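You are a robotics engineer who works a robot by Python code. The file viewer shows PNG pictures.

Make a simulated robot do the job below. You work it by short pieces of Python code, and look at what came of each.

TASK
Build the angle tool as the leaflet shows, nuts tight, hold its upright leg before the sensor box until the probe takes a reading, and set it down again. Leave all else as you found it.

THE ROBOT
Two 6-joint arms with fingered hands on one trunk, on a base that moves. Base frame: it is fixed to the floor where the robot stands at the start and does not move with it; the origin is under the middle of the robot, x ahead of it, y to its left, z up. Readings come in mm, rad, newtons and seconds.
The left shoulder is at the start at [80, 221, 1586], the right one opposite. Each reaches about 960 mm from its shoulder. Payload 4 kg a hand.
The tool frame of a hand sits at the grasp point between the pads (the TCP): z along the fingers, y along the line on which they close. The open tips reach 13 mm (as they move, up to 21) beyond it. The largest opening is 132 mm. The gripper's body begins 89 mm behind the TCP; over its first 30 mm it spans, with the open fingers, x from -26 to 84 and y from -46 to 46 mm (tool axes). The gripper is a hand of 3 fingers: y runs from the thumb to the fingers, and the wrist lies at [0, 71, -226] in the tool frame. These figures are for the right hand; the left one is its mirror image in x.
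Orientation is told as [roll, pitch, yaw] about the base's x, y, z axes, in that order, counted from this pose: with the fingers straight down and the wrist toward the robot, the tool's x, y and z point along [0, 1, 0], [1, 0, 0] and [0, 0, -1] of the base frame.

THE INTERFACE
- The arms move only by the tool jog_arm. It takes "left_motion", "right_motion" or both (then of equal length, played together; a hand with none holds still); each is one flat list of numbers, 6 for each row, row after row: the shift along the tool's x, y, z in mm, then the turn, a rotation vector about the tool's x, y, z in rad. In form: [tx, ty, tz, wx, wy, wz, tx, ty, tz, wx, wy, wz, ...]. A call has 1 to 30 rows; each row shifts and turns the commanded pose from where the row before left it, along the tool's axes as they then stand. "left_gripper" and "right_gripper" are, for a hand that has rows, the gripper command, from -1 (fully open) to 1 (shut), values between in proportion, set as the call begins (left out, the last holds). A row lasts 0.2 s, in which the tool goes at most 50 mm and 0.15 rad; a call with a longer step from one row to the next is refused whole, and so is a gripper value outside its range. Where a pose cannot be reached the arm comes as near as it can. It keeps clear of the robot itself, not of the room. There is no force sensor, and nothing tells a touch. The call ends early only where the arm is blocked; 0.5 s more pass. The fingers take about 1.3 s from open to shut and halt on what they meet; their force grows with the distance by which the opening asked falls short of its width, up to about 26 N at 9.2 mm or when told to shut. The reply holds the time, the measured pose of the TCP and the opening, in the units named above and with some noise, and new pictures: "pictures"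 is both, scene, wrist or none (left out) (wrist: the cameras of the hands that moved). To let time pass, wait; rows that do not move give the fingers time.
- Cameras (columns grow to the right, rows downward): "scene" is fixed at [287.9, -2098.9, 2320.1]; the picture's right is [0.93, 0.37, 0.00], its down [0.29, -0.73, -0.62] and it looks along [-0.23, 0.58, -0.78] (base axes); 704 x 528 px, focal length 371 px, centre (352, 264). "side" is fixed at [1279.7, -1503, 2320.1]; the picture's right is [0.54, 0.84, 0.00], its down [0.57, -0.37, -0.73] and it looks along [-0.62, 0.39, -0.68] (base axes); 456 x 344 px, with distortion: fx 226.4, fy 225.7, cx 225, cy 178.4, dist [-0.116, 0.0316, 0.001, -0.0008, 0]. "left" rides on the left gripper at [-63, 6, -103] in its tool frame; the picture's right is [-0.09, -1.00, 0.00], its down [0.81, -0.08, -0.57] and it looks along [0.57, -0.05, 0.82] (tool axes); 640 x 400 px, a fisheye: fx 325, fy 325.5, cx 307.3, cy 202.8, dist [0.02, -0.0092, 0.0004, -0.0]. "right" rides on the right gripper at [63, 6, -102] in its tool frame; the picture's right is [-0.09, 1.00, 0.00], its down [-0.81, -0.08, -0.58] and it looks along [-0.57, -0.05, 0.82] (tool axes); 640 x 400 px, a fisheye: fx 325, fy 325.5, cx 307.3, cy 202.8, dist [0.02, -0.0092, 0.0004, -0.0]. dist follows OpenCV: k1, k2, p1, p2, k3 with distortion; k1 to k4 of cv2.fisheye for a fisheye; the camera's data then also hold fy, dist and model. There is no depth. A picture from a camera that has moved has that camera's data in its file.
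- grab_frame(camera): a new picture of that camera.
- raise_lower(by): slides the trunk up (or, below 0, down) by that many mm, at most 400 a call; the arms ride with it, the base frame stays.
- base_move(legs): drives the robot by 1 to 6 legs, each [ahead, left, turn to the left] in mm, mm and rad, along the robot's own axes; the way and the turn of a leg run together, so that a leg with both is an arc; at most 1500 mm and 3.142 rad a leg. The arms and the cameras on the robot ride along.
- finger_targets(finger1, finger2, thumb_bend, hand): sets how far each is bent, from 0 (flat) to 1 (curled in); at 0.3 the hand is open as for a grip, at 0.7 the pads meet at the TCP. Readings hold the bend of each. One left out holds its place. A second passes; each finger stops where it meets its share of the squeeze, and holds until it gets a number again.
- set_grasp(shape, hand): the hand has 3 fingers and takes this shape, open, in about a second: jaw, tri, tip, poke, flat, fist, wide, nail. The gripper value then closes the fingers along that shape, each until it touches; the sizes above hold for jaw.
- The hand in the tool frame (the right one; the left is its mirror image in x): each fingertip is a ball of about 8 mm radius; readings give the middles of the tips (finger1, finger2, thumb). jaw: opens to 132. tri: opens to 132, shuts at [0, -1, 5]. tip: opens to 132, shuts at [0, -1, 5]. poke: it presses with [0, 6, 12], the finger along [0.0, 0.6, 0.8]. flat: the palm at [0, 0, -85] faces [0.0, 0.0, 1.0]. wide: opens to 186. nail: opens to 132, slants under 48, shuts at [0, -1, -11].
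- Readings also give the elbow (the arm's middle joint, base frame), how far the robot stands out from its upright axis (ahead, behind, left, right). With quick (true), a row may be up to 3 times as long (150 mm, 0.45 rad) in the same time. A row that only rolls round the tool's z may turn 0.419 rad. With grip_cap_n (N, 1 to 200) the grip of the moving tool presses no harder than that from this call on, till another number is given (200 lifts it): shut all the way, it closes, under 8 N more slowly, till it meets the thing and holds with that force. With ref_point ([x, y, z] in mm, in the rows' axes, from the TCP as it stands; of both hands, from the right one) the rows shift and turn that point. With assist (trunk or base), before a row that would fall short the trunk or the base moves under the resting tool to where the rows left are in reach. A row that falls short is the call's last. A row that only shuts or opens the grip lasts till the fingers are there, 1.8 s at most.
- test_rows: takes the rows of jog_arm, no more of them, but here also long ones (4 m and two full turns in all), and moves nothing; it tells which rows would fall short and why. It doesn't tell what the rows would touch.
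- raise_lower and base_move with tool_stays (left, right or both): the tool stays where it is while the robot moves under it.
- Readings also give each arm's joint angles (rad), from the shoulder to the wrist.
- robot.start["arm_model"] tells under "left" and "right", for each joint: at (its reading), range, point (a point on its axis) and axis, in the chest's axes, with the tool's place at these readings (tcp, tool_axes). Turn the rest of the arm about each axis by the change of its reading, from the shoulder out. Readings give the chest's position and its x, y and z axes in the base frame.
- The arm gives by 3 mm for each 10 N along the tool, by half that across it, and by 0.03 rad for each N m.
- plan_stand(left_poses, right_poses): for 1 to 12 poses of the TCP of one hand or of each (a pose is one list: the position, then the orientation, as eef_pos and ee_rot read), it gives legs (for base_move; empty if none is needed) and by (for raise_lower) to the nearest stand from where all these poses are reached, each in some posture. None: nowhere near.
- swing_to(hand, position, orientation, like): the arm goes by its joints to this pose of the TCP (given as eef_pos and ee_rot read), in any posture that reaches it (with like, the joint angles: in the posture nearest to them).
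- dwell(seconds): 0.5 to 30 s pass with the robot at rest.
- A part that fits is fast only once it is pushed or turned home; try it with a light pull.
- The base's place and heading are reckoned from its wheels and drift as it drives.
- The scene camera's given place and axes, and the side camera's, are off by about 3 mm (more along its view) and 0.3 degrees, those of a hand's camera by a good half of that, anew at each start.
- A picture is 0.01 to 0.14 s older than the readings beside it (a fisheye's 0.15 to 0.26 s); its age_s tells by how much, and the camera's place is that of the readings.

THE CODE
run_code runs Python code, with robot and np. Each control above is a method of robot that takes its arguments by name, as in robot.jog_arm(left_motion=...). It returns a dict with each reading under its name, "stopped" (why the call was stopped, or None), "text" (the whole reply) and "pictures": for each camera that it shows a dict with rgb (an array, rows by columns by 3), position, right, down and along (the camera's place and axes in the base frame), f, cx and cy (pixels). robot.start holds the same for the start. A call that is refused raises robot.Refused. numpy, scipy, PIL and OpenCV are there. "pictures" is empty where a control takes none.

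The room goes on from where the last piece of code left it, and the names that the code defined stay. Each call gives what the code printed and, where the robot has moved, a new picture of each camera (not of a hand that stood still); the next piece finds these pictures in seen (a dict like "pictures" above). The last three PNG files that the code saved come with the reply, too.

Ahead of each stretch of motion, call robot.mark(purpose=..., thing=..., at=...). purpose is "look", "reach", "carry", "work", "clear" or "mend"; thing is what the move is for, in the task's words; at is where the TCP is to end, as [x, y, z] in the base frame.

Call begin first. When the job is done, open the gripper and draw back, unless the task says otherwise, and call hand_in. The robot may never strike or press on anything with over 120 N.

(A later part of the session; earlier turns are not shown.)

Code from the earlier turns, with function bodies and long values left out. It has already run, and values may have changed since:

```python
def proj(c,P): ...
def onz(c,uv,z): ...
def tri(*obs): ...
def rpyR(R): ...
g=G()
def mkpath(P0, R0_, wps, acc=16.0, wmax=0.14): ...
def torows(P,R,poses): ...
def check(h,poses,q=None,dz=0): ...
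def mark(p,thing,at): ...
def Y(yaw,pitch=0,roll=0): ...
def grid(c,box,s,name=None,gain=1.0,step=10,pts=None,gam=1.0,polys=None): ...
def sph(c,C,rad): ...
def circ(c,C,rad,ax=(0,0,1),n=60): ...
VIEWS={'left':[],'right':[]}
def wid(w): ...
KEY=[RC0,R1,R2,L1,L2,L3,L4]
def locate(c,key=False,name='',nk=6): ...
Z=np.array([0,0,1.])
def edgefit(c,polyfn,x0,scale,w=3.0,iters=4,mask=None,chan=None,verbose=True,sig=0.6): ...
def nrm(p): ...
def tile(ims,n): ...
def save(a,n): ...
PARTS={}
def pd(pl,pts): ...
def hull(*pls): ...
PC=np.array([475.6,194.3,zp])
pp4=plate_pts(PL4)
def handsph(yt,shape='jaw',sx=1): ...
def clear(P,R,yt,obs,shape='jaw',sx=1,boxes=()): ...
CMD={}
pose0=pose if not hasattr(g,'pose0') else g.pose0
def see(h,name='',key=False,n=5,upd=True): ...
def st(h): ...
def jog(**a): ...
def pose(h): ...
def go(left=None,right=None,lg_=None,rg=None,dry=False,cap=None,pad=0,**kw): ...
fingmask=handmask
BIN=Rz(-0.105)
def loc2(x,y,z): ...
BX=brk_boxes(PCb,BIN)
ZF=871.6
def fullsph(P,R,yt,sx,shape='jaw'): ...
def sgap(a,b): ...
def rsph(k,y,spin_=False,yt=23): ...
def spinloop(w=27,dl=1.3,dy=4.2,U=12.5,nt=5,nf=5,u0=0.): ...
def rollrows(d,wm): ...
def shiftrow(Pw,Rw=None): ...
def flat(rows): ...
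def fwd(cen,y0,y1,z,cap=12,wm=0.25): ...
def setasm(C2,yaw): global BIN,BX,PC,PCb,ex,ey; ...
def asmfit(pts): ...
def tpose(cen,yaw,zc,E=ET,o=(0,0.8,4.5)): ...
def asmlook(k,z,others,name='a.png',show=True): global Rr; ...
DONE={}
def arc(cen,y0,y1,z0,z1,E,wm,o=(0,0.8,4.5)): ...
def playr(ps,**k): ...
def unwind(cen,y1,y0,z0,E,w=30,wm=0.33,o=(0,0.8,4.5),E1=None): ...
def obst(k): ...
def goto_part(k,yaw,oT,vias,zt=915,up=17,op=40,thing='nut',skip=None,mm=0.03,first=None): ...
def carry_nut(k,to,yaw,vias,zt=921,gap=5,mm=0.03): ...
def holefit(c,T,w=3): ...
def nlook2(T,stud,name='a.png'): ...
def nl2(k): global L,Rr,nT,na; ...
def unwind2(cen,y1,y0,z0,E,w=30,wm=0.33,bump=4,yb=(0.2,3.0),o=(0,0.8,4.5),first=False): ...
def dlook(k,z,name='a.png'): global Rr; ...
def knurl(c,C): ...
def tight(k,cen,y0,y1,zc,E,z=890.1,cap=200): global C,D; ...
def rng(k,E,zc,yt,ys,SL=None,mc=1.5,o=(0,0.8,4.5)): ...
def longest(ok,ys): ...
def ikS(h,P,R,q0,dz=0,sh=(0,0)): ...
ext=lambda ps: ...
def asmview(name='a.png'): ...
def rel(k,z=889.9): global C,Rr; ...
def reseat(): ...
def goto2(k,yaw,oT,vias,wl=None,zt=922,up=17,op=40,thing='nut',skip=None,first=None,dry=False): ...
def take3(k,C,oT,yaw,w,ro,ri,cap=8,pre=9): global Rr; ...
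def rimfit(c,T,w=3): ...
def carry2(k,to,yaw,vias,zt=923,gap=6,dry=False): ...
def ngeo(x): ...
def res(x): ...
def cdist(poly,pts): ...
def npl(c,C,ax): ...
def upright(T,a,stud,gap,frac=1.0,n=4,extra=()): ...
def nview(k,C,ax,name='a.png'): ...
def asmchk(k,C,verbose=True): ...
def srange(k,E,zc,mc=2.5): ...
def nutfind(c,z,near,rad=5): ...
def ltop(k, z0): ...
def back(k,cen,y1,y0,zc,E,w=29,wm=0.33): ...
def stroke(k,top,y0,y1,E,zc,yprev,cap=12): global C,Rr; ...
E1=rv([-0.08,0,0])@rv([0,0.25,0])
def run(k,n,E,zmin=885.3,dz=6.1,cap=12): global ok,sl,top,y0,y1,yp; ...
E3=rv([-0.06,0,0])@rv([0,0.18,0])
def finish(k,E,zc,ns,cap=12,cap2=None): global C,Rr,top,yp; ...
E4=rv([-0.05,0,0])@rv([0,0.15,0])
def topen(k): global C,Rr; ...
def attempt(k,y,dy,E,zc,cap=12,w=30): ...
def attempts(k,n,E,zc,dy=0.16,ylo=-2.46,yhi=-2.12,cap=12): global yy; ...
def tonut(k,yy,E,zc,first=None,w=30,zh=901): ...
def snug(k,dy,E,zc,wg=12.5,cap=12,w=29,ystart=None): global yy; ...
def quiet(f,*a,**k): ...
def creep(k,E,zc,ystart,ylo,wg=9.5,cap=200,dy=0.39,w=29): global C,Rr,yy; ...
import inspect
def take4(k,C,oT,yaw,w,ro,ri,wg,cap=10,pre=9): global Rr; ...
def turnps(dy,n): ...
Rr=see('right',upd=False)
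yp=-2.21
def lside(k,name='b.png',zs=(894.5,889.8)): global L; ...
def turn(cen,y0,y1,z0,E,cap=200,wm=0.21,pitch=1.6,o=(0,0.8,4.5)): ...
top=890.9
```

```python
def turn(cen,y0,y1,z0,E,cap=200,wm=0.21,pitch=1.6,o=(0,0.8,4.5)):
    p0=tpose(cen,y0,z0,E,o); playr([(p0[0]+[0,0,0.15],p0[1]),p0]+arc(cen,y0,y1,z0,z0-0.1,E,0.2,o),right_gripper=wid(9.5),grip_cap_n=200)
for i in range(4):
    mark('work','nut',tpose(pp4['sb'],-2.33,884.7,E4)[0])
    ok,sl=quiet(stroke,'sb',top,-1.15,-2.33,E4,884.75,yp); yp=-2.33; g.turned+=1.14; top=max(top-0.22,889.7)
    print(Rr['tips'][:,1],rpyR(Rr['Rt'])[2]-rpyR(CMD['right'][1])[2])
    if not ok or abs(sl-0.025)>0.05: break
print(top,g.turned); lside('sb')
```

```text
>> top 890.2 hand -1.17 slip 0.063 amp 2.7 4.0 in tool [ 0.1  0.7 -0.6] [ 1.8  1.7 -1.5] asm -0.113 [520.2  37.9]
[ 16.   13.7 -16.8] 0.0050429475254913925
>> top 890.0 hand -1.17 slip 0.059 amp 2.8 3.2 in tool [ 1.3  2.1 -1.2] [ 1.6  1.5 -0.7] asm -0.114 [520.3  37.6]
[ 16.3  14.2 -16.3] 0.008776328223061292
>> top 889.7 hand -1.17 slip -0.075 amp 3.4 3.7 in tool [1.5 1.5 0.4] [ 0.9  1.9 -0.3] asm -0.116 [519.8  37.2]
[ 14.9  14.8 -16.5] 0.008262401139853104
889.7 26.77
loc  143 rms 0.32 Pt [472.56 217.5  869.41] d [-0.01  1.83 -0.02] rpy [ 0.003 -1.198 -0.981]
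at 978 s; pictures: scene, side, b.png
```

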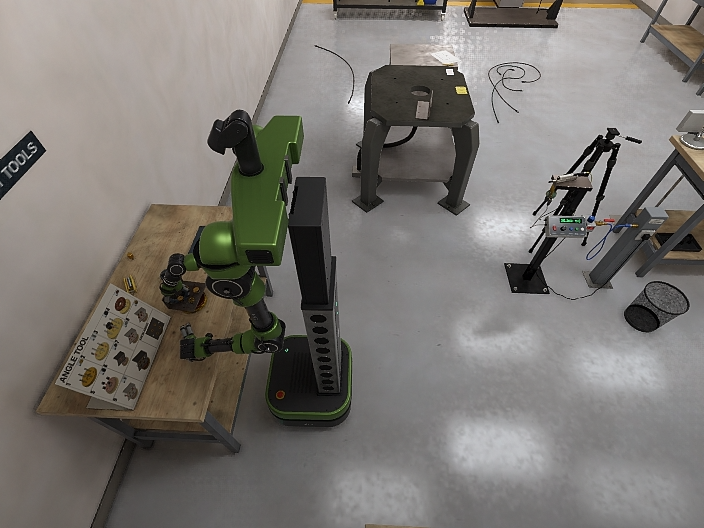

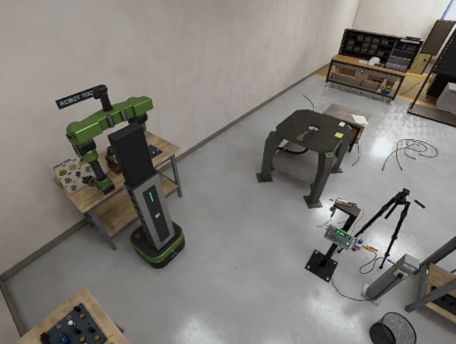

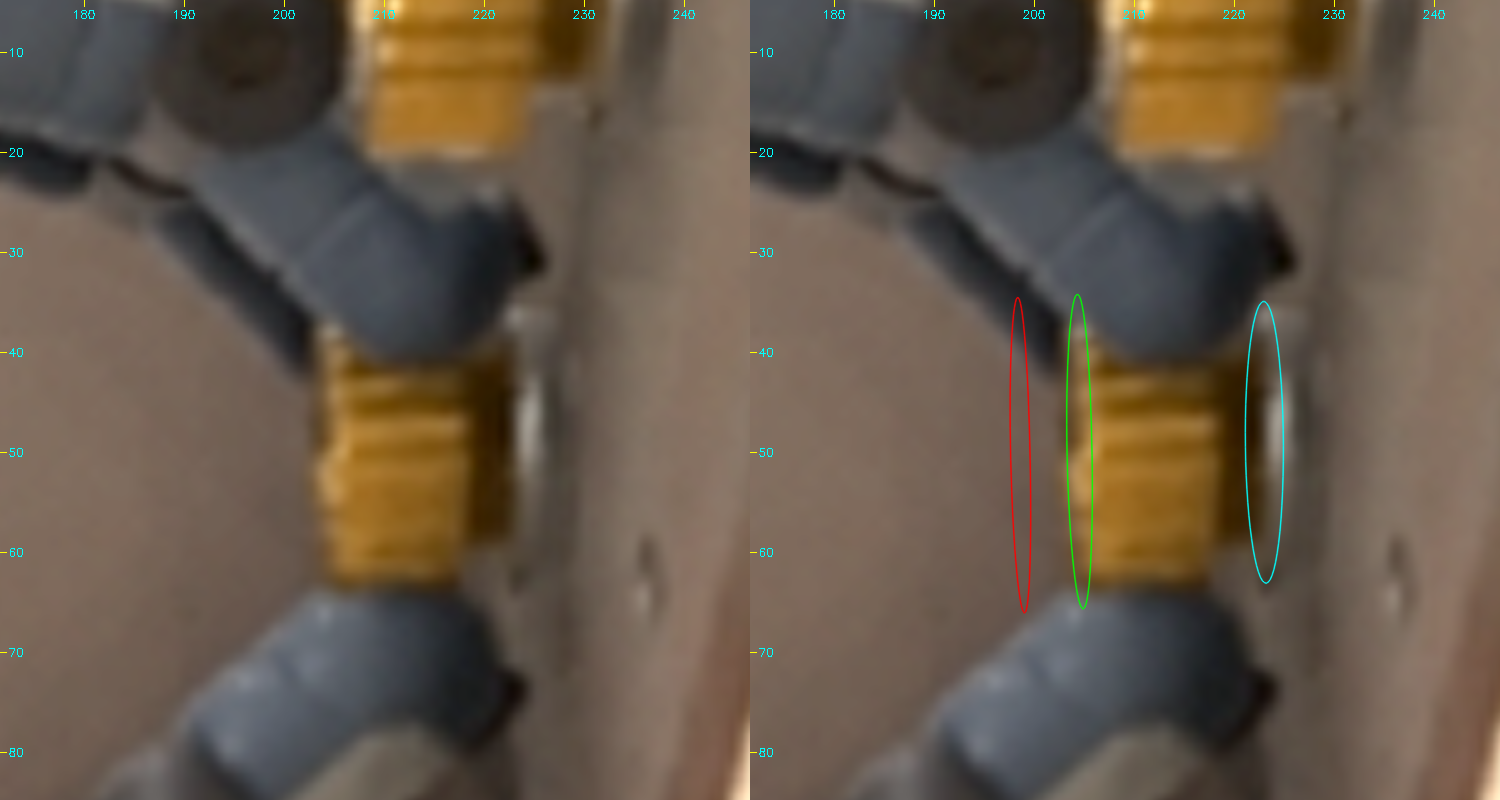

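```python
back('sb',pp4['sb'],yp,-2.1,884.6,E4,w=32); yy=-2.1; quiet(topen,'sb')
adv=quiet(snug,'sb',0.23,E4,884.6,wg=9.5,cap=200,w=32)
print(yy,g.r['right_fingertips'])
```

```text
t 980.3 e [-1.1  1.8  0.9] rot err [-0.004  0.    -0.001] [24.3, 24.3, -24.0] None
>> open: teeth-asm 0.024 amp 2.2 [1.5 1.3 0.2] [519.7  37.4] -0.111
>> gripped [16.1, 15.5, -16.3]
>> open: teeth-asm 0.113 amp 3.3 [ 0.3  0.7 -0.6] [519.8  37.1] -0.111
>> advance 0.173 (mod 0.262) t 983.4 depth (1.61, 0.43)
-2.33 [[12.1, 23.6, 4.6], [-12.2, 23.6, 5.0], [-0.5, -24.8, 3.9]]
at 983 s; pictures: scene, right, side
```

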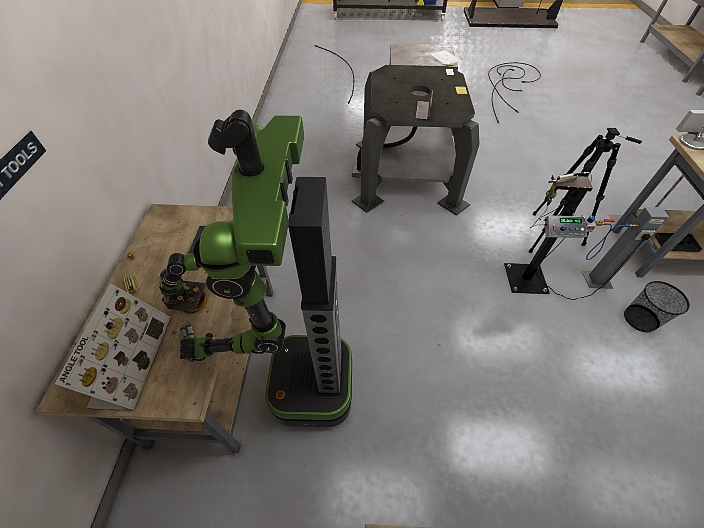

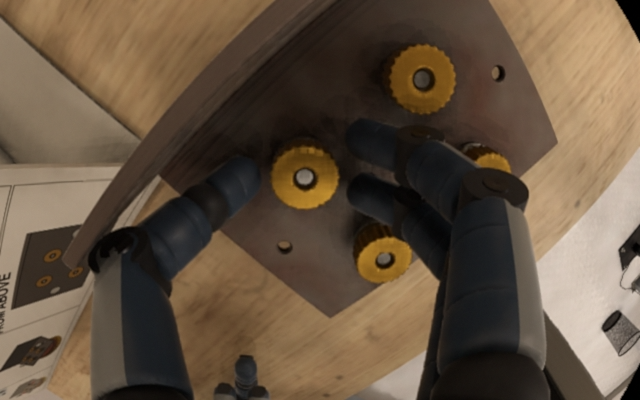

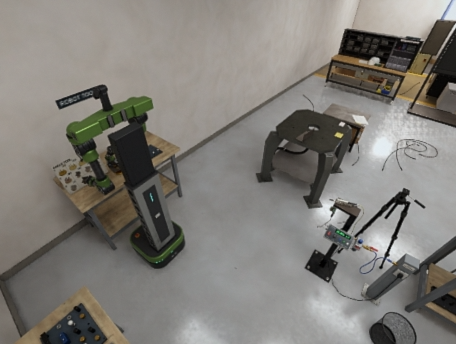

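```python
s_=quiet(creep,'sb',E4,884.6,-1.16,-2.34,w=32)
print(s_,yy,g.r['right_fingertips'])
```

```text
>> yaw -1.55 slip 0.036 amp 1.0 [ 1.1  2.3 -0. ] [ 16.3  14.9 -16.4] asm -0.120 rot err 0.014 987.6
>> yaw -1.94 slip 0.125 amp 1.6 [ 0.6  2.2 -0.3] [ 16.3  15.4 -16.4] asm -0.114 rot err 0.010 988.9
>> yaw -2.33 slip 0.047 amp 3.1 [ 0.5  2.5 -0.1] [ 16.3  15.4 -16.4] asm -0.115 rot err 0.012 990.3
>> open: teeth-asm 0.215 amp 3.1 [1.  1.3 0.6] [520.  37.] -0.116
>> total 0.962, on release -0.017 depth (1.22, 0.42)
False -2.33 [[11.5, 22.9, 4.9], [-12.2, 23.0, 4.5], [0.1, -24.0, 4.2]]
at 992 s; pictures: scene, side
```

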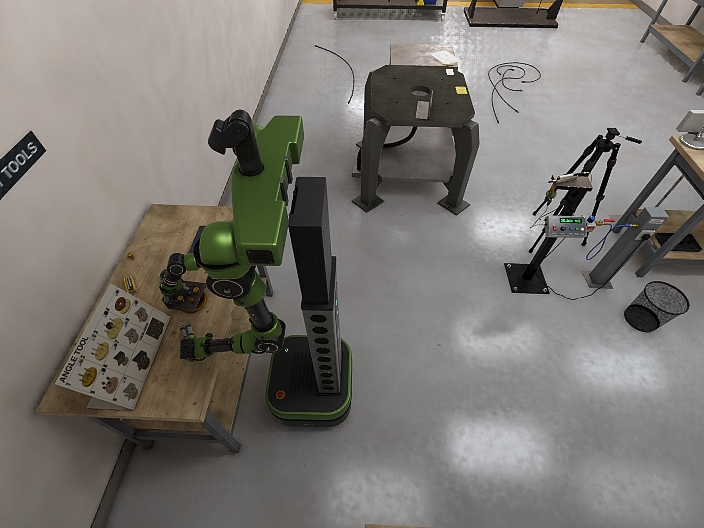

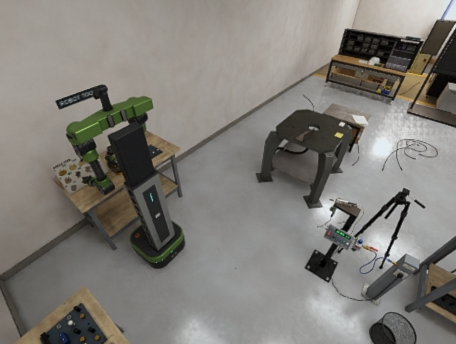

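```python
adv=quiet(snug,'sb',0.21,E4,884.5,wg=9.5,cap=200,w=32,ystart=-2.13)
print(yy,g.r['right_fingertips'])
```

```text
>> gripped [14.0, 15.5, -16.4]
>> open: teeth-asm 0.201 amp 3.9 [ 1.   0.6 -0.2] [520.1  36.9] -0.119
>> advance 0.014 (mod 0.262) t 996.5 depth (1.0, 0.44)
-2.34 [[11.7, 24.1, 5.5], [-12.0, 23.8, 4.2], [-0.2, -25.3, 3.5]]
at 997 s; pictures: scene, side
```

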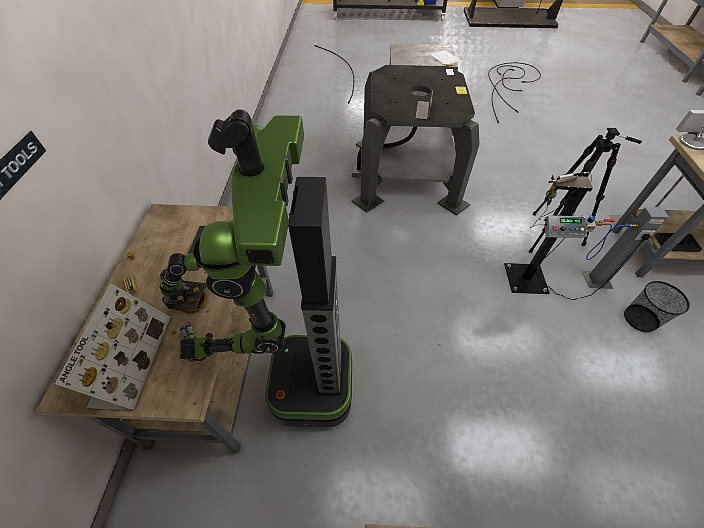

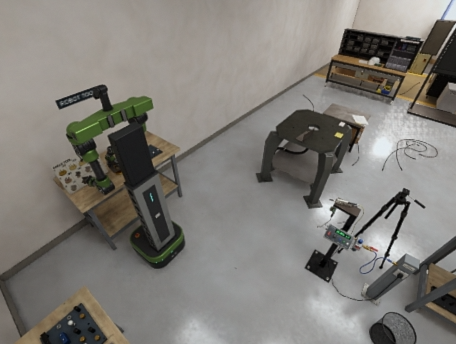

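```python
DONE['sb']=889.9
print(type(g.Rpins), len(g.Rpins) if isinstance(g.Rpins,(list,tuple)) else list(g.Rpins.keys()))
print(type(VIEWS), len(VIEWS), type(KEY), len(KEY))
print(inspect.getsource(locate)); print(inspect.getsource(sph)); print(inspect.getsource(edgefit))
```

```text
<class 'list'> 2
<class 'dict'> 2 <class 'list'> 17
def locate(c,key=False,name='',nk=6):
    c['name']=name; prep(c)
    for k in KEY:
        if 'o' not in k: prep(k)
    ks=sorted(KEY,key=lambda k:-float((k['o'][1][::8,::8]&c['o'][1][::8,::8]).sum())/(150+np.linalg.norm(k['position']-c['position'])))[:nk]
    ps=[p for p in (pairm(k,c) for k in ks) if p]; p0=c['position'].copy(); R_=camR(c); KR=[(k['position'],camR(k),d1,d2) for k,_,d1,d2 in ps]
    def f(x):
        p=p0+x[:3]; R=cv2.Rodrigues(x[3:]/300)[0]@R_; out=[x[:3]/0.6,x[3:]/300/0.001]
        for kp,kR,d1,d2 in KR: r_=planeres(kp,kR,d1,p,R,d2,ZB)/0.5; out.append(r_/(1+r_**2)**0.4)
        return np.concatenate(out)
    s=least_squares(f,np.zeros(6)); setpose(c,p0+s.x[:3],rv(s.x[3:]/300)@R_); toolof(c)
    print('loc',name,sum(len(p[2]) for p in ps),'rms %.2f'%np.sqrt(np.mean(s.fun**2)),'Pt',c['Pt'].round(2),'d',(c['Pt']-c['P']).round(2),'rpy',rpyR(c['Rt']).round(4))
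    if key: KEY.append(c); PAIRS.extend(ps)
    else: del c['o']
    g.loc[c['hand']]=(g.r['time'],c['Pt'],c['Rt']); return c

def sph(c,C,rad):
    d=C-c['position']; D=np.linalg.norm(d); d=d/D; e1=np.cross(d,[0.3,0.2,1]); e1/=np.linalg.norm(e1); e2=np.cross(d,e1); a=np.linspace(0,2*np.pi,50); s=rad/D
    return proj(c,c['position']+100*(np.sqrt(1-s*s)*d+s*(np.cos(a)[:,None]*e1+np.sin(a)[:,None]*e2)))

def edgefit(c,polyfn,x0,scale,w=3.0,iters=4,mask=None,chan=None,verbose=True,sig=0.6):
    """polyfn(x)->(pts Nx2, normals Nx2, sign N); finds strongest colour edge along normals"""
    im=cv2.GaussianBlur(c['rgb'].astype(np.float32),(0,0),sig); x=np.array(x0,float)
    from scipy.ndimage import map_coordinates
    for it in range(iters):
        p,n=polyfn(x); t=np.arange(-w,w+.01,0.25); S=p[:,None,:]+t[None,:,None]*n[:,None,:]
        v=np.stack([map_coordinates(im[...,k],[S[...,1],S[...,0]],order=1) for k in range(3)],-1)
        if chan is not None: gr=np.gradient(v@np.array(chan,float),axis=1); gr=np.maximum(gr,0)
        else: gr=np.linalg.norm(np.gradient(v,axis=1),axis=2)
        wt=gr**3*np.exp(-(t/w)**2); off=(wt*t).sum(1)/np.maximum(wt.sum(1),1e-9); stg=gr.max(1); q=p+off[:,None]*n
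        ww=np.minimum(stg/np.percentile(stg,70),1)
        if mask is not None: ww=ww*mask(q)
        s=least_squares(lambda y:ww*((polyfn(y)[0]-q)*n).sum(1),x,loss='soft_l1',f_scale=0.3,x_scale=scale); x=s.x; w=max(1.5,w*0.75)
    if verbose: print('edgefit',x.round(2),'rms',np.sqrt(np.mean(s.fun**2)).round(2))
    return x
at 997 s; pictures: none, as the robot has not moved
```

```python
cs=list(g.Rpins)+[g.Rp1,g.Rp2]
ims=[]
for c in cs:
    print(c['position'].round(1))
    for p in [(438,-355,852),(437,-411,852)]:
        u=proj(c,np.array(p,float)); print('  ',u.round(1))
        ims.append(grid(c,(u[0]-40,u[1]-45,u[0]+40,u[1]+45),5,None,1.7,gam=0.8,step=20))
save(tile(ims,4),'a.png')
```

```text
[ 540.5 -420.   973. ]
   [298.3 258.8]
   [398.6 217. ]
[ 549.8 -409.6  956. ]
   [274.4 285.9]
   [387.4 260.7]
[ 548.6 -346.7  972.9]
   [363.5 239.6]
   [467.9 223.3]
[ 547.2 -347.3  956. ]
   [367.2 262. ]
   [480.  243.2]
at 997 s; pictures: a.png
```

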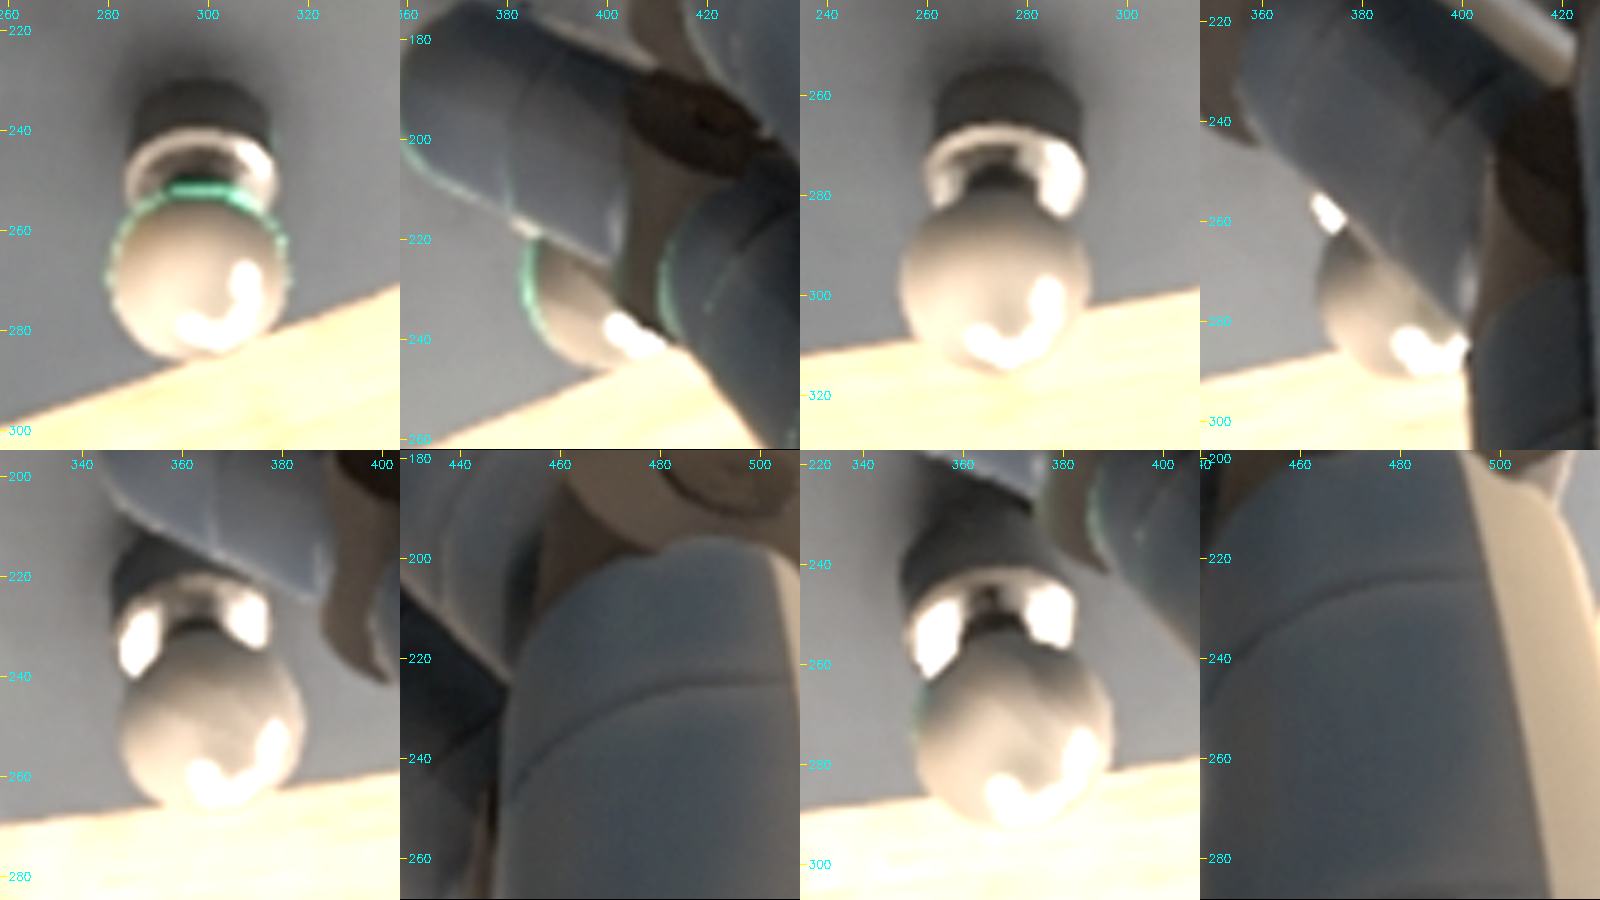

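```python
uv=[(298,269.3),(273.8,297),(366,248.8),(370.3,273)]
B=tri(*[(c,u) for c,u in zip(cs,uv)]); print(B)
B=np.array(B[0] if isinstance(B,tuple) else B)
for c,rp in zip(cs,(18,19,18.2,19.6)): print(np.linalg.norm(c['position']-B)*np.sin(rp/325))
ims=[]
for c in cs:
    u=proj(c,B)
    pl=[sph(c,B,8.6)]+[(circ(c,np.r_[B[:2],z],r),col) for z,r,col in [(836.9,7.6,(255,0,0)),(845,7.6,(255,255,0)),(847,7.6,(0,255,255))]]
    ims.append(grid(c,(u[0]-30,u[1]-55,u[0]+30,u[1]+25),7.5,None,1.7,gam=0.8,step=20,polys=pl))
save(tile(ims,4),'a.png')
```

```text
(array([ 438.427, -355.289,  859.489]), [0.4, 0.1, 0.2, 0.1])
9.177401763296004
9.176482880889573
8.860940278884382
8.78024998896731
at 997 s; pictures: a.png
```

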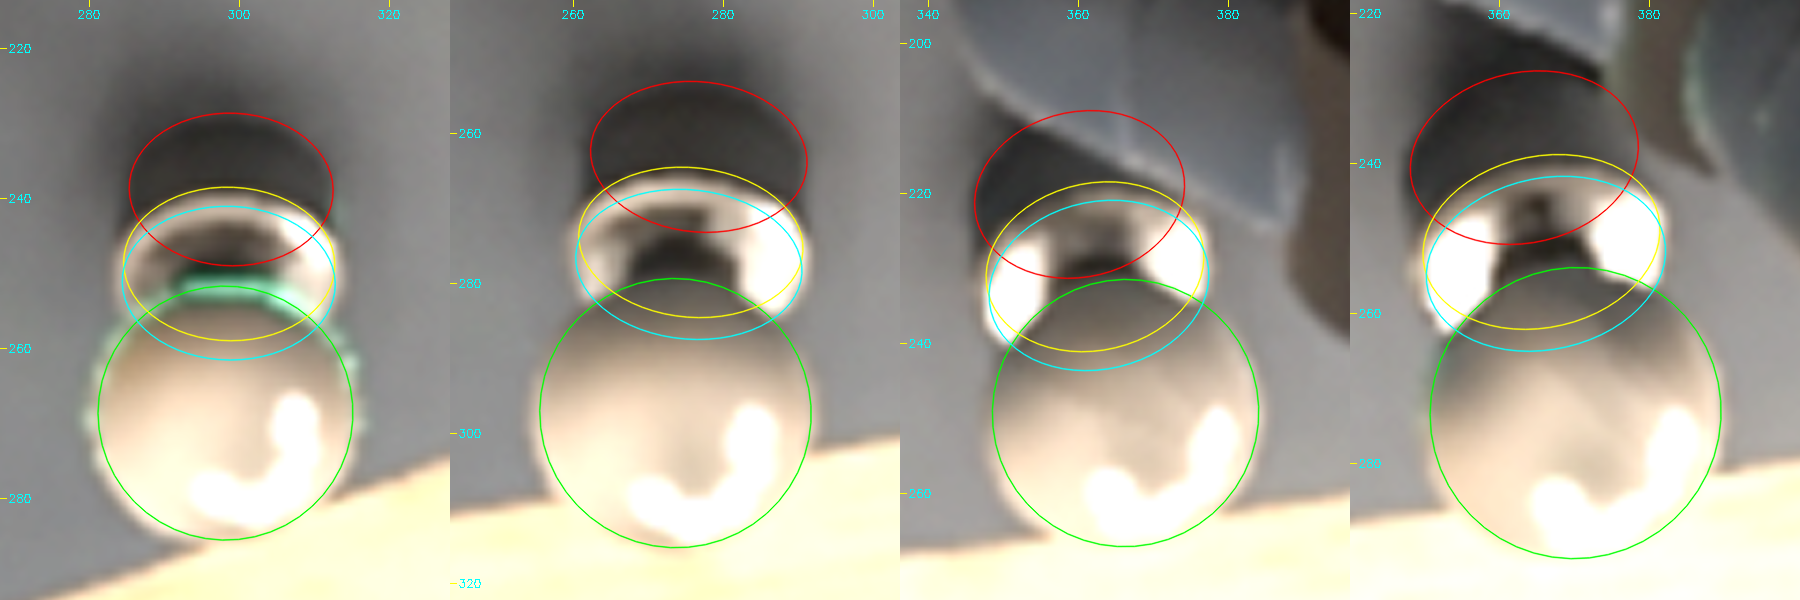

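```python
B1=B.copy()
B2=tri((cs[0],(400.5,228)),(cs[1],(390,273)))
print(B2, onz(cs[1],(390,273),859.5), onz(cs[0],(400.5,228),859.5))
Rr=see('right',upd=False); C=nutfind(Rr,889.7,pp4['sb']); setasm(*asmchk('sb',C))
def holefind(c,H,r=3.6,w=3):
    def pf(x):
        p=circ(c,np.r_[x[:2],ZF],x[2],Z,60); return p,nrm(p)
    m=fingmask(c,grow=1)
    x=edgefit(c,pf,np.r_[H[:2],r],0.3,w=w,iters=5,mask=lambda q:1-m[q[:,1].astype(int),q[:,0].astype(int)],verbose=False); return np.r_[x[:2],ZF],x[2]
ims=[]
for s in (1,-1):
    H,r=holefind(Rr,loc2(0,64*s,ZF)); print(s,H.round(2),r,(BIN.T@(H-np.r_[PC[:2],ZF])).round(2))
    u=proj(Rr,H); ims.append(grid(Rr,(u[0]-20,u[1]-20,u[0]+20,u[1]+20),14,None,2,gam=0.8,polys=[circ(Rr,H,r),(circ(Rr,loc2(0,64*s,ZF),0.3),(255,0,0))]))
save(tile(ims,2),'a.png')
oB=np.array([0,3.1,4.6])
for b in (B1,np.array([437,-411,859.5])):
    for yw in (-1.5,-1.7,-1.9,-2.1,-2.3):
        print(b[1],yw,check('right',[(b-Y(yw)@oB+[0,0,z],Y(yw)) for z in (60,40,20,0)])['margin'],check('right',[(b-Y(yw)@oB+[0,0,z],Y(yw)) for z in (60,)])['margin'])
for s in (1,-1):
    for yw in (-1.3,-1.5,-1.7,-1.9,-2.1):
        p=loc2(0,64*s,885.6)-Y(yw)@oB
        print(s,yw,np.round(clear(p,Y(yw),14.4,obst(None),boxes={'leg':BX['leg']})[0],1),np.round(clear(p,Y(yw),19.5,obst(None),boxes={'leg':BX['leg']})[0],1),round(sgap(fullsph(*pose0('left'),12,-1),fullsph(p,Y(yw),19,1))),check('right',[(p,Y(yw))])['margin'])
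```

```text
(array([ 438.294, -410.48 ,  860.967]), [0.3, 0.3]) [ 436.808 -410.754  859.5  ] [ 436.75  -410.083  859.5  ]
loc  194 rms 0.30 Pt [548.77  62.77 889.48] d [ 0.52  0.1  -0.73] rpy [ 0.152 -0.05  -2.337]
   asm [520.   36.9 -11.8] ['sb', 'sc'] res 0.1
1 [528.02  99.56 871.6 ] 3.5569102756572746 [ 0.54 63.14  0.  ]
-1 [512.71 -27.26 871.6 ] 3.697475385324509 [  0.3  -64.59   0.  ]
-355.289189634077 -1.5 -0.12 -0.12
-355.289189634077 -1.7 -0.03 -0.03
-355.289189634077 -1.9 0.07 0.07
-355.289189634077 -2.1 0.18 0.18
-355.289189634077 -2.3 0.29 0.29
-411.0 -1.5 -0.1 -0.1
-411.0 -1.7 -0.02 -0.02
-411.0 -1.9 0.07 0.07
-411.0 -2.1 0.17 0.17
-411.0 -2.3 0.28 0.28
1 -1.3 2.7 -0.3 68 0.42
1 -1.5 1.4 -1.6 71 0.54
1 -1.7 1.5 -1.1 75 0.66
1 -1.9 1.5 -1.5 80 0.77
1 -2.1 2.9 -0.1 86 0.73
-1 -1.3 -0.3 -3.3 171 0.22
-1 -1.5 2.6 0.6 171 0.34
-1 -1.7 6.4 5.1 174 0.46
-1 -1.9 2.2 0.1 179 0.58
-1 -2.1 -0.6 -3.6 186 0.71
at 997 s; pictures: a.png
```

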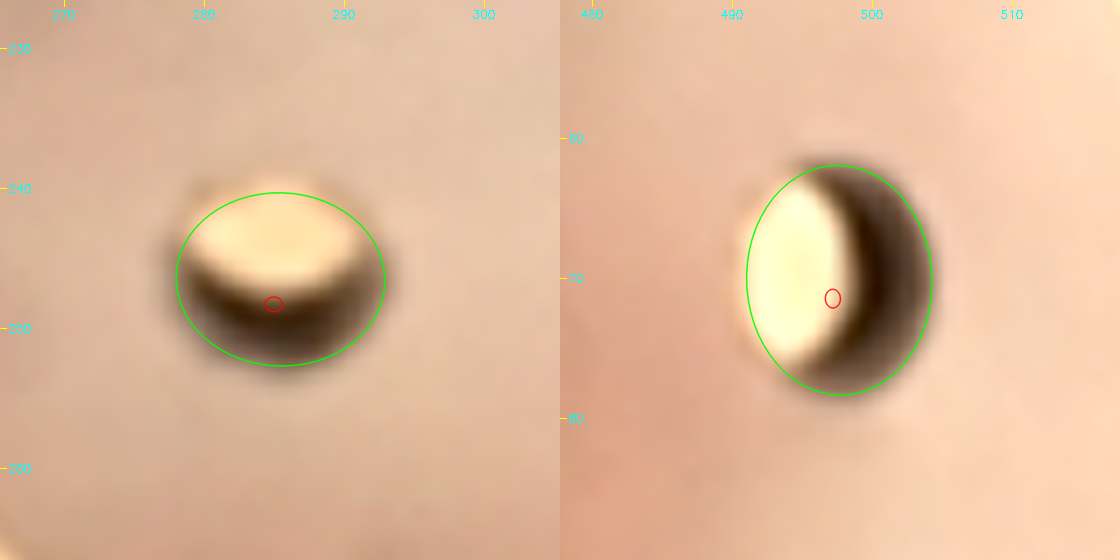

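```python
HL=np.array([528.02,99.56,ZF]); HR=np.array([512.71,-27.26,ZF])
q0=g.r['right_joint angles']
for yw in np.arange(-3.0,0.01,0.15):
    p=HL+[0,0,14]-Y(yw)@oB
    ps=mkpath(*pose('right'),[(p+[0,0,30],Y(yw),40,5),(p,Y(yw),10)])
    print(round(yw,2),clear(p,Y(yw),14.4,obst(None),boxes={'leg':BX['leg']}),np.round(clear(p,Y(yw),18,obst(None),boxes={'leg':BX['leg']})[0],1),round(sgap(fullsph(*pose0('left'),12,-1),fullsph(p,Y(yw),19,1))),check('right',ps)['margin'])
print(handsph(14.4,'jaw',1).round(1)[:12])
```

```text
-3.0 (1.5572471504274192, 'sa') -0.3 83 -0.47
-2.85 (1.0915005945495828, 'sa') -1.0 87 -0.26
-2.7 (1.4206750356584585, 'sa') -0.7 89 -0.05
-2.55 (2.601422194227423, 'sa') 0.6 92 0.16
-2.4 (4.405522171242973, 'sa') 2.4 95 0.35
-2.25 (4.195836907946454, 'sa') 2.2 92 0.51
-2.1 (2.4323385761207152, 'sa') 0.5 87 0.53
-1.95 (1.3451790367072682, 'sa') -0.7 83 0.54
-1.8 (1.1049355580957627, 'sa') -1.0 78 0.54
-1.65 (0.7703365097845944, 'sb') -1.3 75 0.54
-1.5 (0.7770971064926293, 'sb') -1.4 72 0.47
-1.35 (1.5350411678431541, 'sb') -0.5 69 0.38
-1.2 (3.1521186342876035, 'sb') 1.1 67 0.3
-1.05 (4.78656462347214, 'sb') 2.9 66 0.21
-0.9 (2.760189335414088, 'sb') 0.8 67 0.13
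-0.75 (1.3154805083902161, 'sb') -0.8 69 0.06
-0.6 (0.7232482303334358, 'sb') -1.5 71 -0.01
-0.45 (0.8219628477367378, 'sb') -1.1 75 -0.07
-0.3 (1.6238232724669563, 'sb') 0.2 79 -0.12
-0.15 (3.267514758662821, 'sb') 2.5 84 -0.16
-0.0 (5.5179041509855296, 'sb') 5.2 89 -0.19
[[ 12.   14.4   4.8   7.5]
 [ 12.   17.    1.8   7.6]
 [ 12.   19.7  -1.1   7.7]
 [ 12.   22.3  -4.1   8. ]
 [ 12.   25.   -7.    8.3]
 [ 12.   27.6 -10.    8.8]
 [ 12.   30.2 -12.9   9.3]
 [ 12.   30.2 -12.9   9.3]
 [ 12.   32.4 -17.7   9.3]
 [ 12.   34.5 -22.4   9.3]
 [ 12.   36.6 -27.2   9.4]
 [ 12.   38.7 -31.9   9.4]]
at 997 s; pictures: none, as the robot has not moved
```

```python
PARTS['b1']=B1; PARTS['b2']=np.array([436.9,-410.5,859.5]); TRAY={'b1':(np.r_[B1[:2],868.5],9,32),'b2':(np.r_[PARTS['b2'][:2],868.5],9,32)}
P,R=pose('right')
kw=dict(first=[(P+[-2,0,24],R,14,8)],op=25,up=18,thing='ball pin',zt=925)
goto2('b1',-2.1,oB,[(-15,-70,-2.2,50)],dry=True,**kw)
goto2('b1',-2.1,oB,[(-15,-70,-2.2,50)],**kw)
def ballfit(c,B,r=9.0,w=3,tool=False):
    m=fingmask(c,grow=1.5); d=B-c['position']; d/=np.linalg.norm(d); e1=np.cross(d,Z); e1/=np.linalg.norm(e1); e2=np.cross(d,e1)
    def pf(x):
        p=sph(c,B+x[0]*e1+x[1]*e2,x[2]); return p,nrm(p)
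    x=edgefit(c,pf,[0,0,r],0.3,w=w,iters=5,mask=lambda q:1-m[q[:,1].astype(int),q[:,0].astype(int)],verbose=False)
    Q=B+x[0]*e1+x[1]*e2; d=Q-c['position']; return c['position']+d*(B[2]-c['position'][2])/d[2],x[2]
Rr=see('right'); Bn,r=ballfit(Rr,B1); print(Bn,r,Rr['Rt'].T@(Bn-Rr['Pt']))
u=proj(Rr,Bn); grid(Rr,(u[0]-80,u[1]-60,u[0]+80,u[1]+60),6,'a.png',1.6,gam=0.8,polys=[sph(Rr,Bn,r),(circ(Rr,Bn-[0,0,13],8),(255,255,0))],step=20);
```

```text
14 {'margin': np.float64(0.22), 'err': np.float64(0.0), 'dq': np.float64(0.15), 'q': array([ 0.8 ,  0.24,  0.  ,  1.31,  0.68, -1.73,  1.35])} (0.3, 'sb') (1.4, 'sb') left gap 136
[(0.3, 'sb'), (1.4, 'sb'), (8.8, 'sb'), (12.4, 'sb'), (17.7, 'sc'), (35.0, 'sd'), (48.4, 'flat'), (76.9, 'leg'), (109.9, 'leg'), (111.2, 'b2'), (76.8, 'b2'), (43.8, 'b2'), (24.3, 'b2'), (17.9, 'b2')]
14 {'margin': np.float64(0.22), 'err': np.float64(0.0), 'dq': np.float64(0.15), 'q': array([ 0.8 ,  0.24,  0.  ,  1.31,  0.68, -1.73,  1.35])} (0.3, 'sb') (1.4, 'sb') left gap 136
Traceback (most recent call last):
  File "code391", line 5, in <module>
    goto2('b1',-2.1,oB,[(-15,-70,-2.2,50)],**kw)
    ~~~~~^^^^^^^^^^^^^^^^^^^^^^^^^^^^^^^^^^^^^^^
  File "code313", line 12, in goto2
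    assert ck['margin']>0.03 and ck['err']<0.002 and min(pc[1:])[0]>3 and gl>8
           ^^^^^^^^^^^^^^^^^^^^^^^^^^^^^^^^^^^^^^^^^^^^^^^^^^^^^^^^^^^^^^^^^^^
AssertionError
at 997 s; pictures: none, as the robot has not moved
```

```python
P,R=pose('right')
kw=dict(first=[(P+[0,0,24],R,14,8)],op=32,up=18,thing='ball pin',zt=925)
goto2('b1',-2.1,oB,[(-15,-70,-2.2,50)],**kw)
def ballfit(c,B,r=9.0,w=3,tool=False):
    m=fingmask(c,grow=1.5); d=B-c['position']; d/=np.linalg.norm(d); e1=np.cross(d,Z); e1/=np.linalg.norm(e1); e2=np.cross(d,e1)
    def pf(x):
        p=sph(c,B+x[0]*e1+x[1]*e2,x[2]); return p,nrm(p)
    x=edgefit(c,pf,[0,0,r],0.3,w=w,iters=5,mask=lambda q:1-m[q[:,1].astype(int),q[:,0].astype(int)],verbose=False)
    Q=B+x[0]*e1+x[1]*e2; d=Q-c['position']; return c['position']+d*(B[2]-c['position'][2])/d[2],x[2]
Rr=see('right'); Bn,r=ballfit(Rr,B1); print(Bn,r,Rr['Rt'].T@(Bn-Rr['Pt']))
u=proj(Rr,Bn); grid(Rr,(u[0]-80,u[1]-60,u[0]+80,u[1]+60),6,'a.png',1.6,gam=0.8,polys=[sph(Rr,Bn,r),(circ(Rr,Bn-[0,0,13],8),(255,255,0))],step=20);
```

```text
14 {'margin': np.float64(0.21), 'err': np.float64(0.0), 'dq': np.float64(0.15), 'q': array([ 0.8 ,  0.24,  0.  ,  1.31,  0.68, -1.73,  1.35])} (1.9, 'flat') (3.3, 'leg') left gap 136
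right t 1000.6 P [ 435.8 -352.8  882.8] e [-4.2 -0.2  0.7] rpy [ 0.     0.001 -2.104] w 31.3 stopped None
loc  142 rms 0.33 Pt [ 437.47 -353.11  881.95] d [ 1.95 -0.91 -1.54] rpy [ 0.001  0.001 -2.101]
   err vs cmd [-2.52 -0.5  -0.14] [ 0.001 -0.002 -0.001]
[ 438.83  -355.668  859.489] 9.6241520280464 [ 2.444  1.544 22.465]
at 1001 s; pictures: scene, right, side, a.png
```

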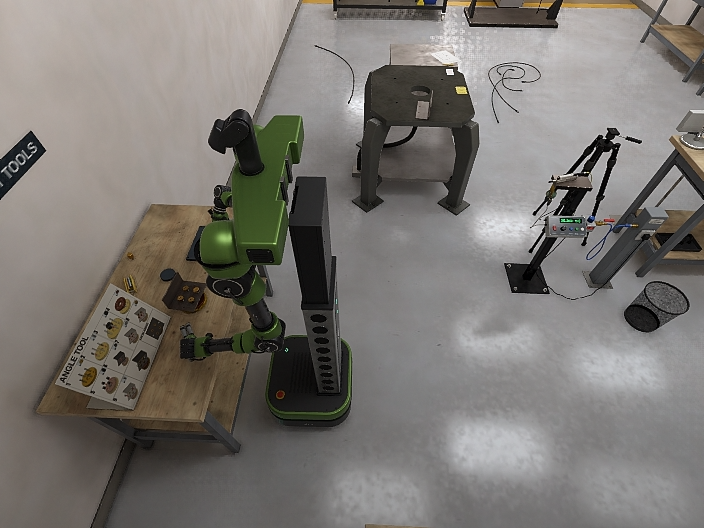

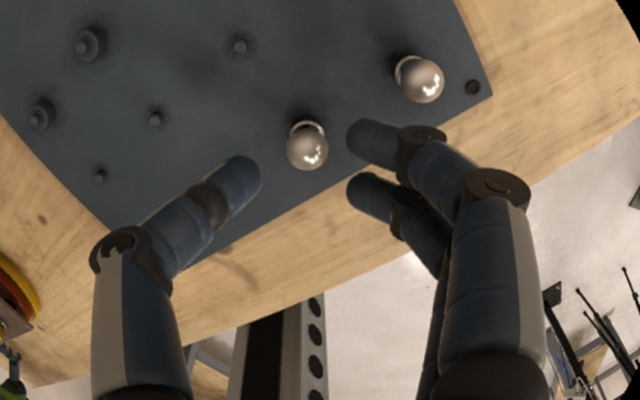

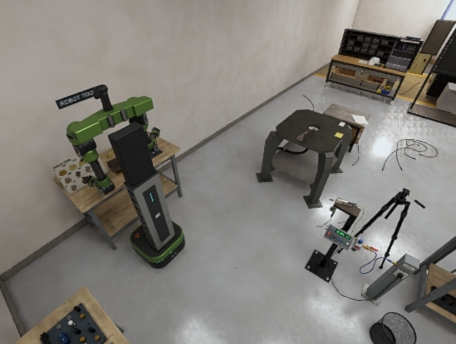

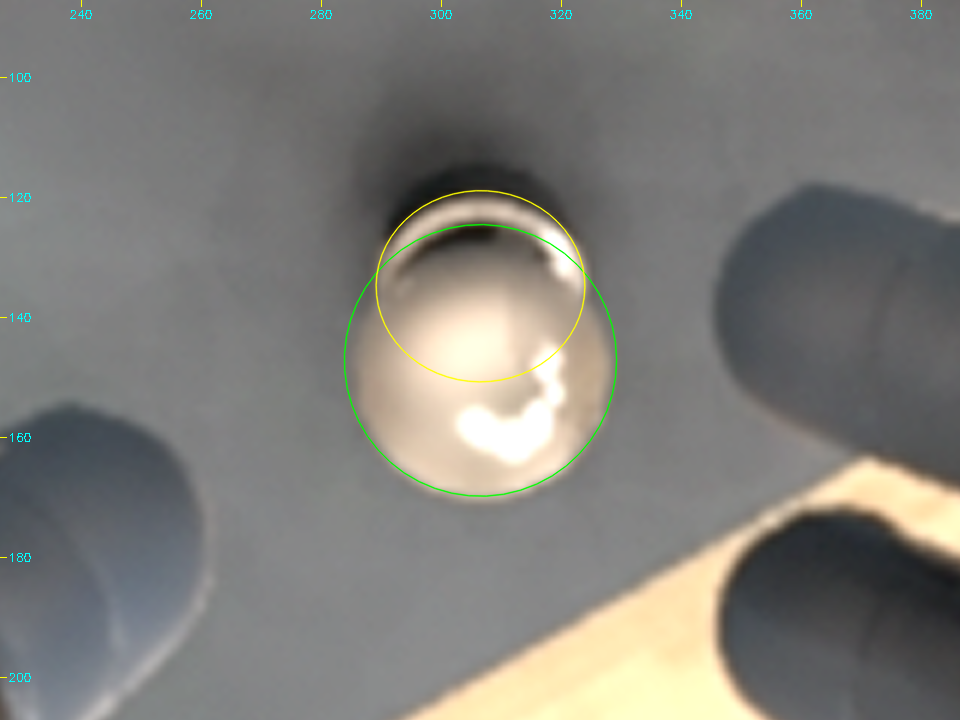

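```python
def ballfit(c,B,r=9.05,w=3,ax=Z,gm=1.5):
    m=fingmask(c,grow=gm); d=B-c['position']; d/=np.linalg.norm(d); e1=np.cross(d,Z); e1/=np.linalg.norm(e1); e2=np.cross(d,e1)
    def pf(x):
        p=sph(c,B+x[0]*e1+x[1]*e2,r); return p,nrm(p)
    vis=(pd(hull(circ(c,B-13*ax,8.5,ax)),pf([0,0])[0])<-1.5)*1.0
    x=edgefit(c,pf,[0.,0.],0.3,w=w,iters=5,mask=lambda q:vis*(1-m[q[:,1].astype(int),q[:,0].astype(int)]),verbose=False)
    Q=B+x[0]*e1+x[1]*e2; d=Q-c['position']; return c['position']+d*(B[2]-c['position'][2])/d[2]
Bn=ballfit(Rr,B1); print(Bn,proj(Rr,Bn))
print(tri(*([(c,u) for c,u in zip(cs,uv)]+[(Rr,proj(Rr,Bn))])))
B2=ballfit(Rr,PARTS['b2']); print(B2,tri((cs[0],(400.5,228)),(cs[1],(390,273)),(Rr,proj(Rr,B2))))
def takeb(B,yaw,w=24,wg=6.5,cap=8,pre=7):
    global Rr,bT
    P,R=pose('right'); R=Y(yaw); Pg=B-R@oB; e=Rr['Pt']-P
    go(right=[(np.r_[Pg[:2]-e[:2]*0.5,P[2]-5],R,5,2),(Pg+np.r_[-e[:2]*0.5,pre],R,5)],pad=1,rg=wid(w))
    Rr=see('right',upd=False); B=ballfit(Rr,B); Pg=B-Rr['Rt']@oB; d=Pg-Rr['Pt']; print('to go',d,Rr['tips'].tolist())
    assert np.hypot(*d[:2])<3.5
    P,R=pose('right'); go(right=[(P+[d[0],d[1],-2],R,3,1),(P+d,R,3.5)],pad=1)
    Rr=see('right',upd=False); B=ballfit(Rr,B); t=Rr['Rt'].T@(B-Rr['Pt']); print('open, in tool',t)
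    return B,t
B,t=takeb(Bn,-2.1)
u=proj(Rr,B); grid(Rr,(u[0]-80,u[1]-60,u[0]+80,u[1]+60),6,'a.png',1.6,gam=0.8,polys=[sph(Rr,B,9.05),(circ(Rr,B-[0,0,13],8),(255,255,0))],step=20);
```

```text
[ 438.144 -355.284  859.489] [306.683 148.685]
(array([ 438.215, -355.249,  859.324]), [0.4, 0.1, 0.2, 0.2, 0.1])
[ 436.804 -411.038  859.5  ] (array([ 437.198, -410.604,  860.031]), [0.5, 0.2, 0.4])
right t 1001.6 P [ 439.6 -352.1  872.2] e [-0.5  0.4  1.1] rpy [ 0.001 -0.001 -2.104] w 23.0 stopped None
loc  156 rms 0.29 Pt [ 440.61 -351.3   872.99] d [1.08 0.42 0.35] rpy [ 0.     0.001 -2.102]
to go [-0.779 -1.254 -8.898] [[11.5, 20.4, 5.8], [-12.5, 20.3, 5.1], [0.0, -20.5, 4.1]]
right t 1002.6 P [ 438.5 -353.6  863.6] e [-0.9  0.2  1.4] rpy [ 0.001  0.001 -2.103] w 23.0 stopped None
loc  157 rms 0.30 Pt [ 440.36 -352.82  864.69] d [1.92 0.83 0.73] rpy [ 0.001  0.001 -2.101]
open, in tool [-0.563  3.19   5.201]
at 1003 s; pictures: scene, right, side, a.png
```

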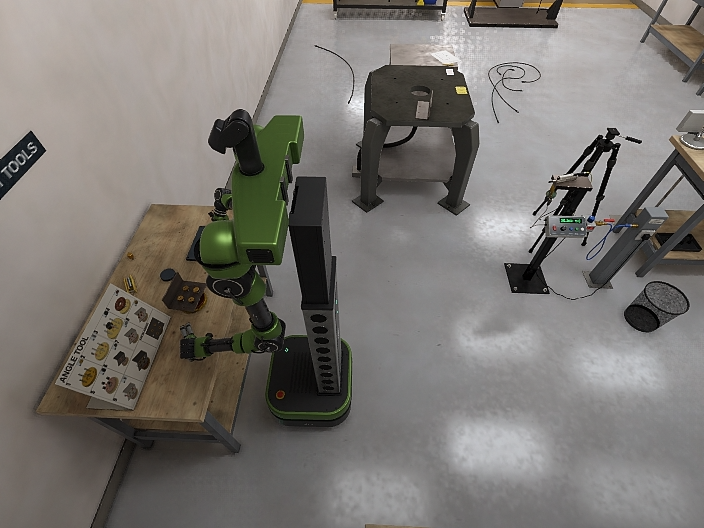

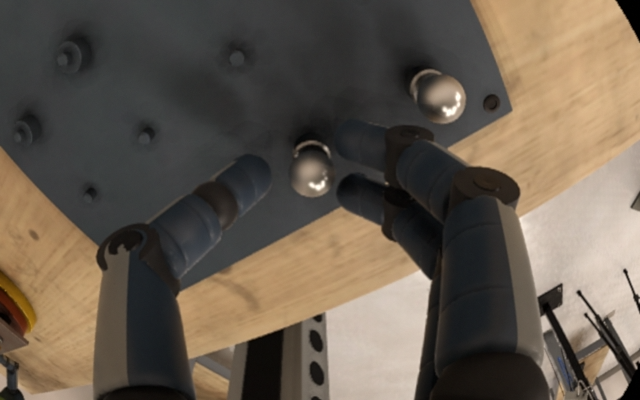

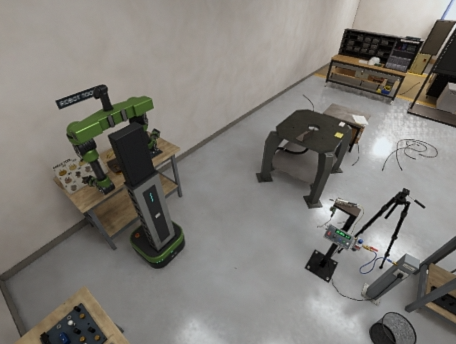

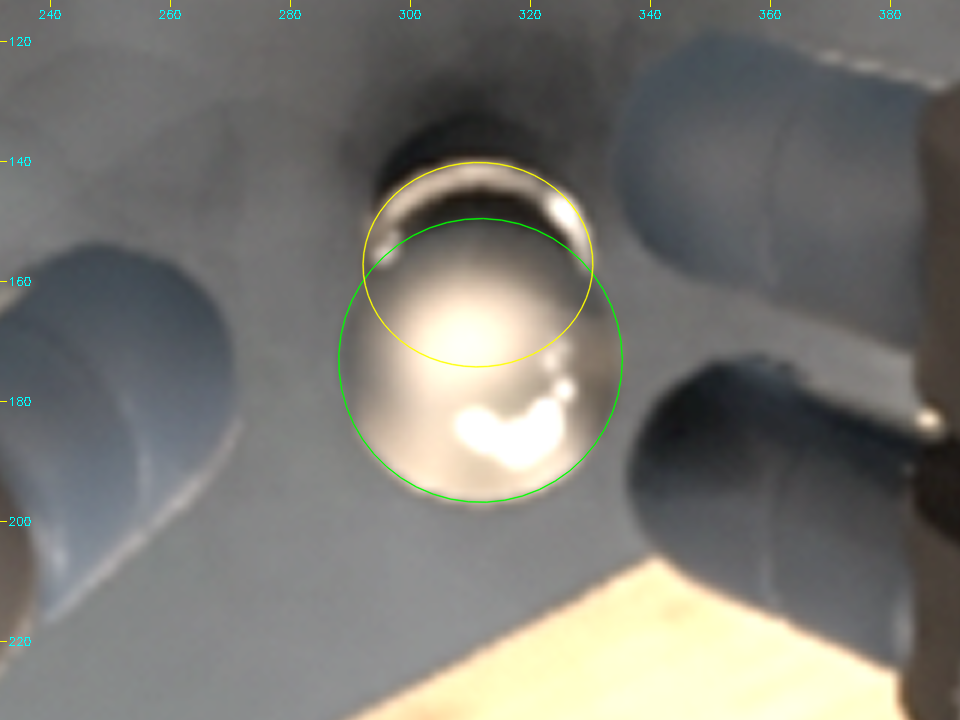

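```python
P,R=pose('right')
jog(right_motion=flat(torows(P,R,[(P+[0,0,-0.5],R),(P+[0,0,-0.5],R),(P+[0,0,-0.5],R)])),right_gripper=wid(6.5),grip_cap_n=9); st('right')
Rr=see('right',upd=False); Bg=ballfit(Rr,B,gm=0.5); bT=Rr['Rt'].T@(Bg-Rr['Pt']); print(bT,Bg-B,Rr['tips'].tolist())
u=proj(Rr,Bg); grid(Rr,(u[0]-80,u[1]-60,u[0]+80,u[1]+60),6,'a.png',1.6,gam=0.8,polys=[sph(Rr,Bg,9.05),(circ(Rr,Bg-[0,0,13],8),(255,255,0))],step=20);
```

```text
right t 1004.0 P [ 439.2 -351.9  860.6] e [-0.2  1.9 -1.1] rpy [-0.001  0.001 -2.104] w 10.5 stopped None
loc  133 rms 0.32 Pt [ 440.17 -351.72  862.17] d [ 1.41 -0.56  1.43] rpy [-0.001  0.001 -2.101]
[-0.129  3.989  2.676] [-0.225  0.189  0.   ] [[11.3, 12.6, 5.0], [-12.1, 14.2, 4.9], [0.5, -12.0, 4.7]]
at 1004 s; pictures: scene, right, side, a.png
```

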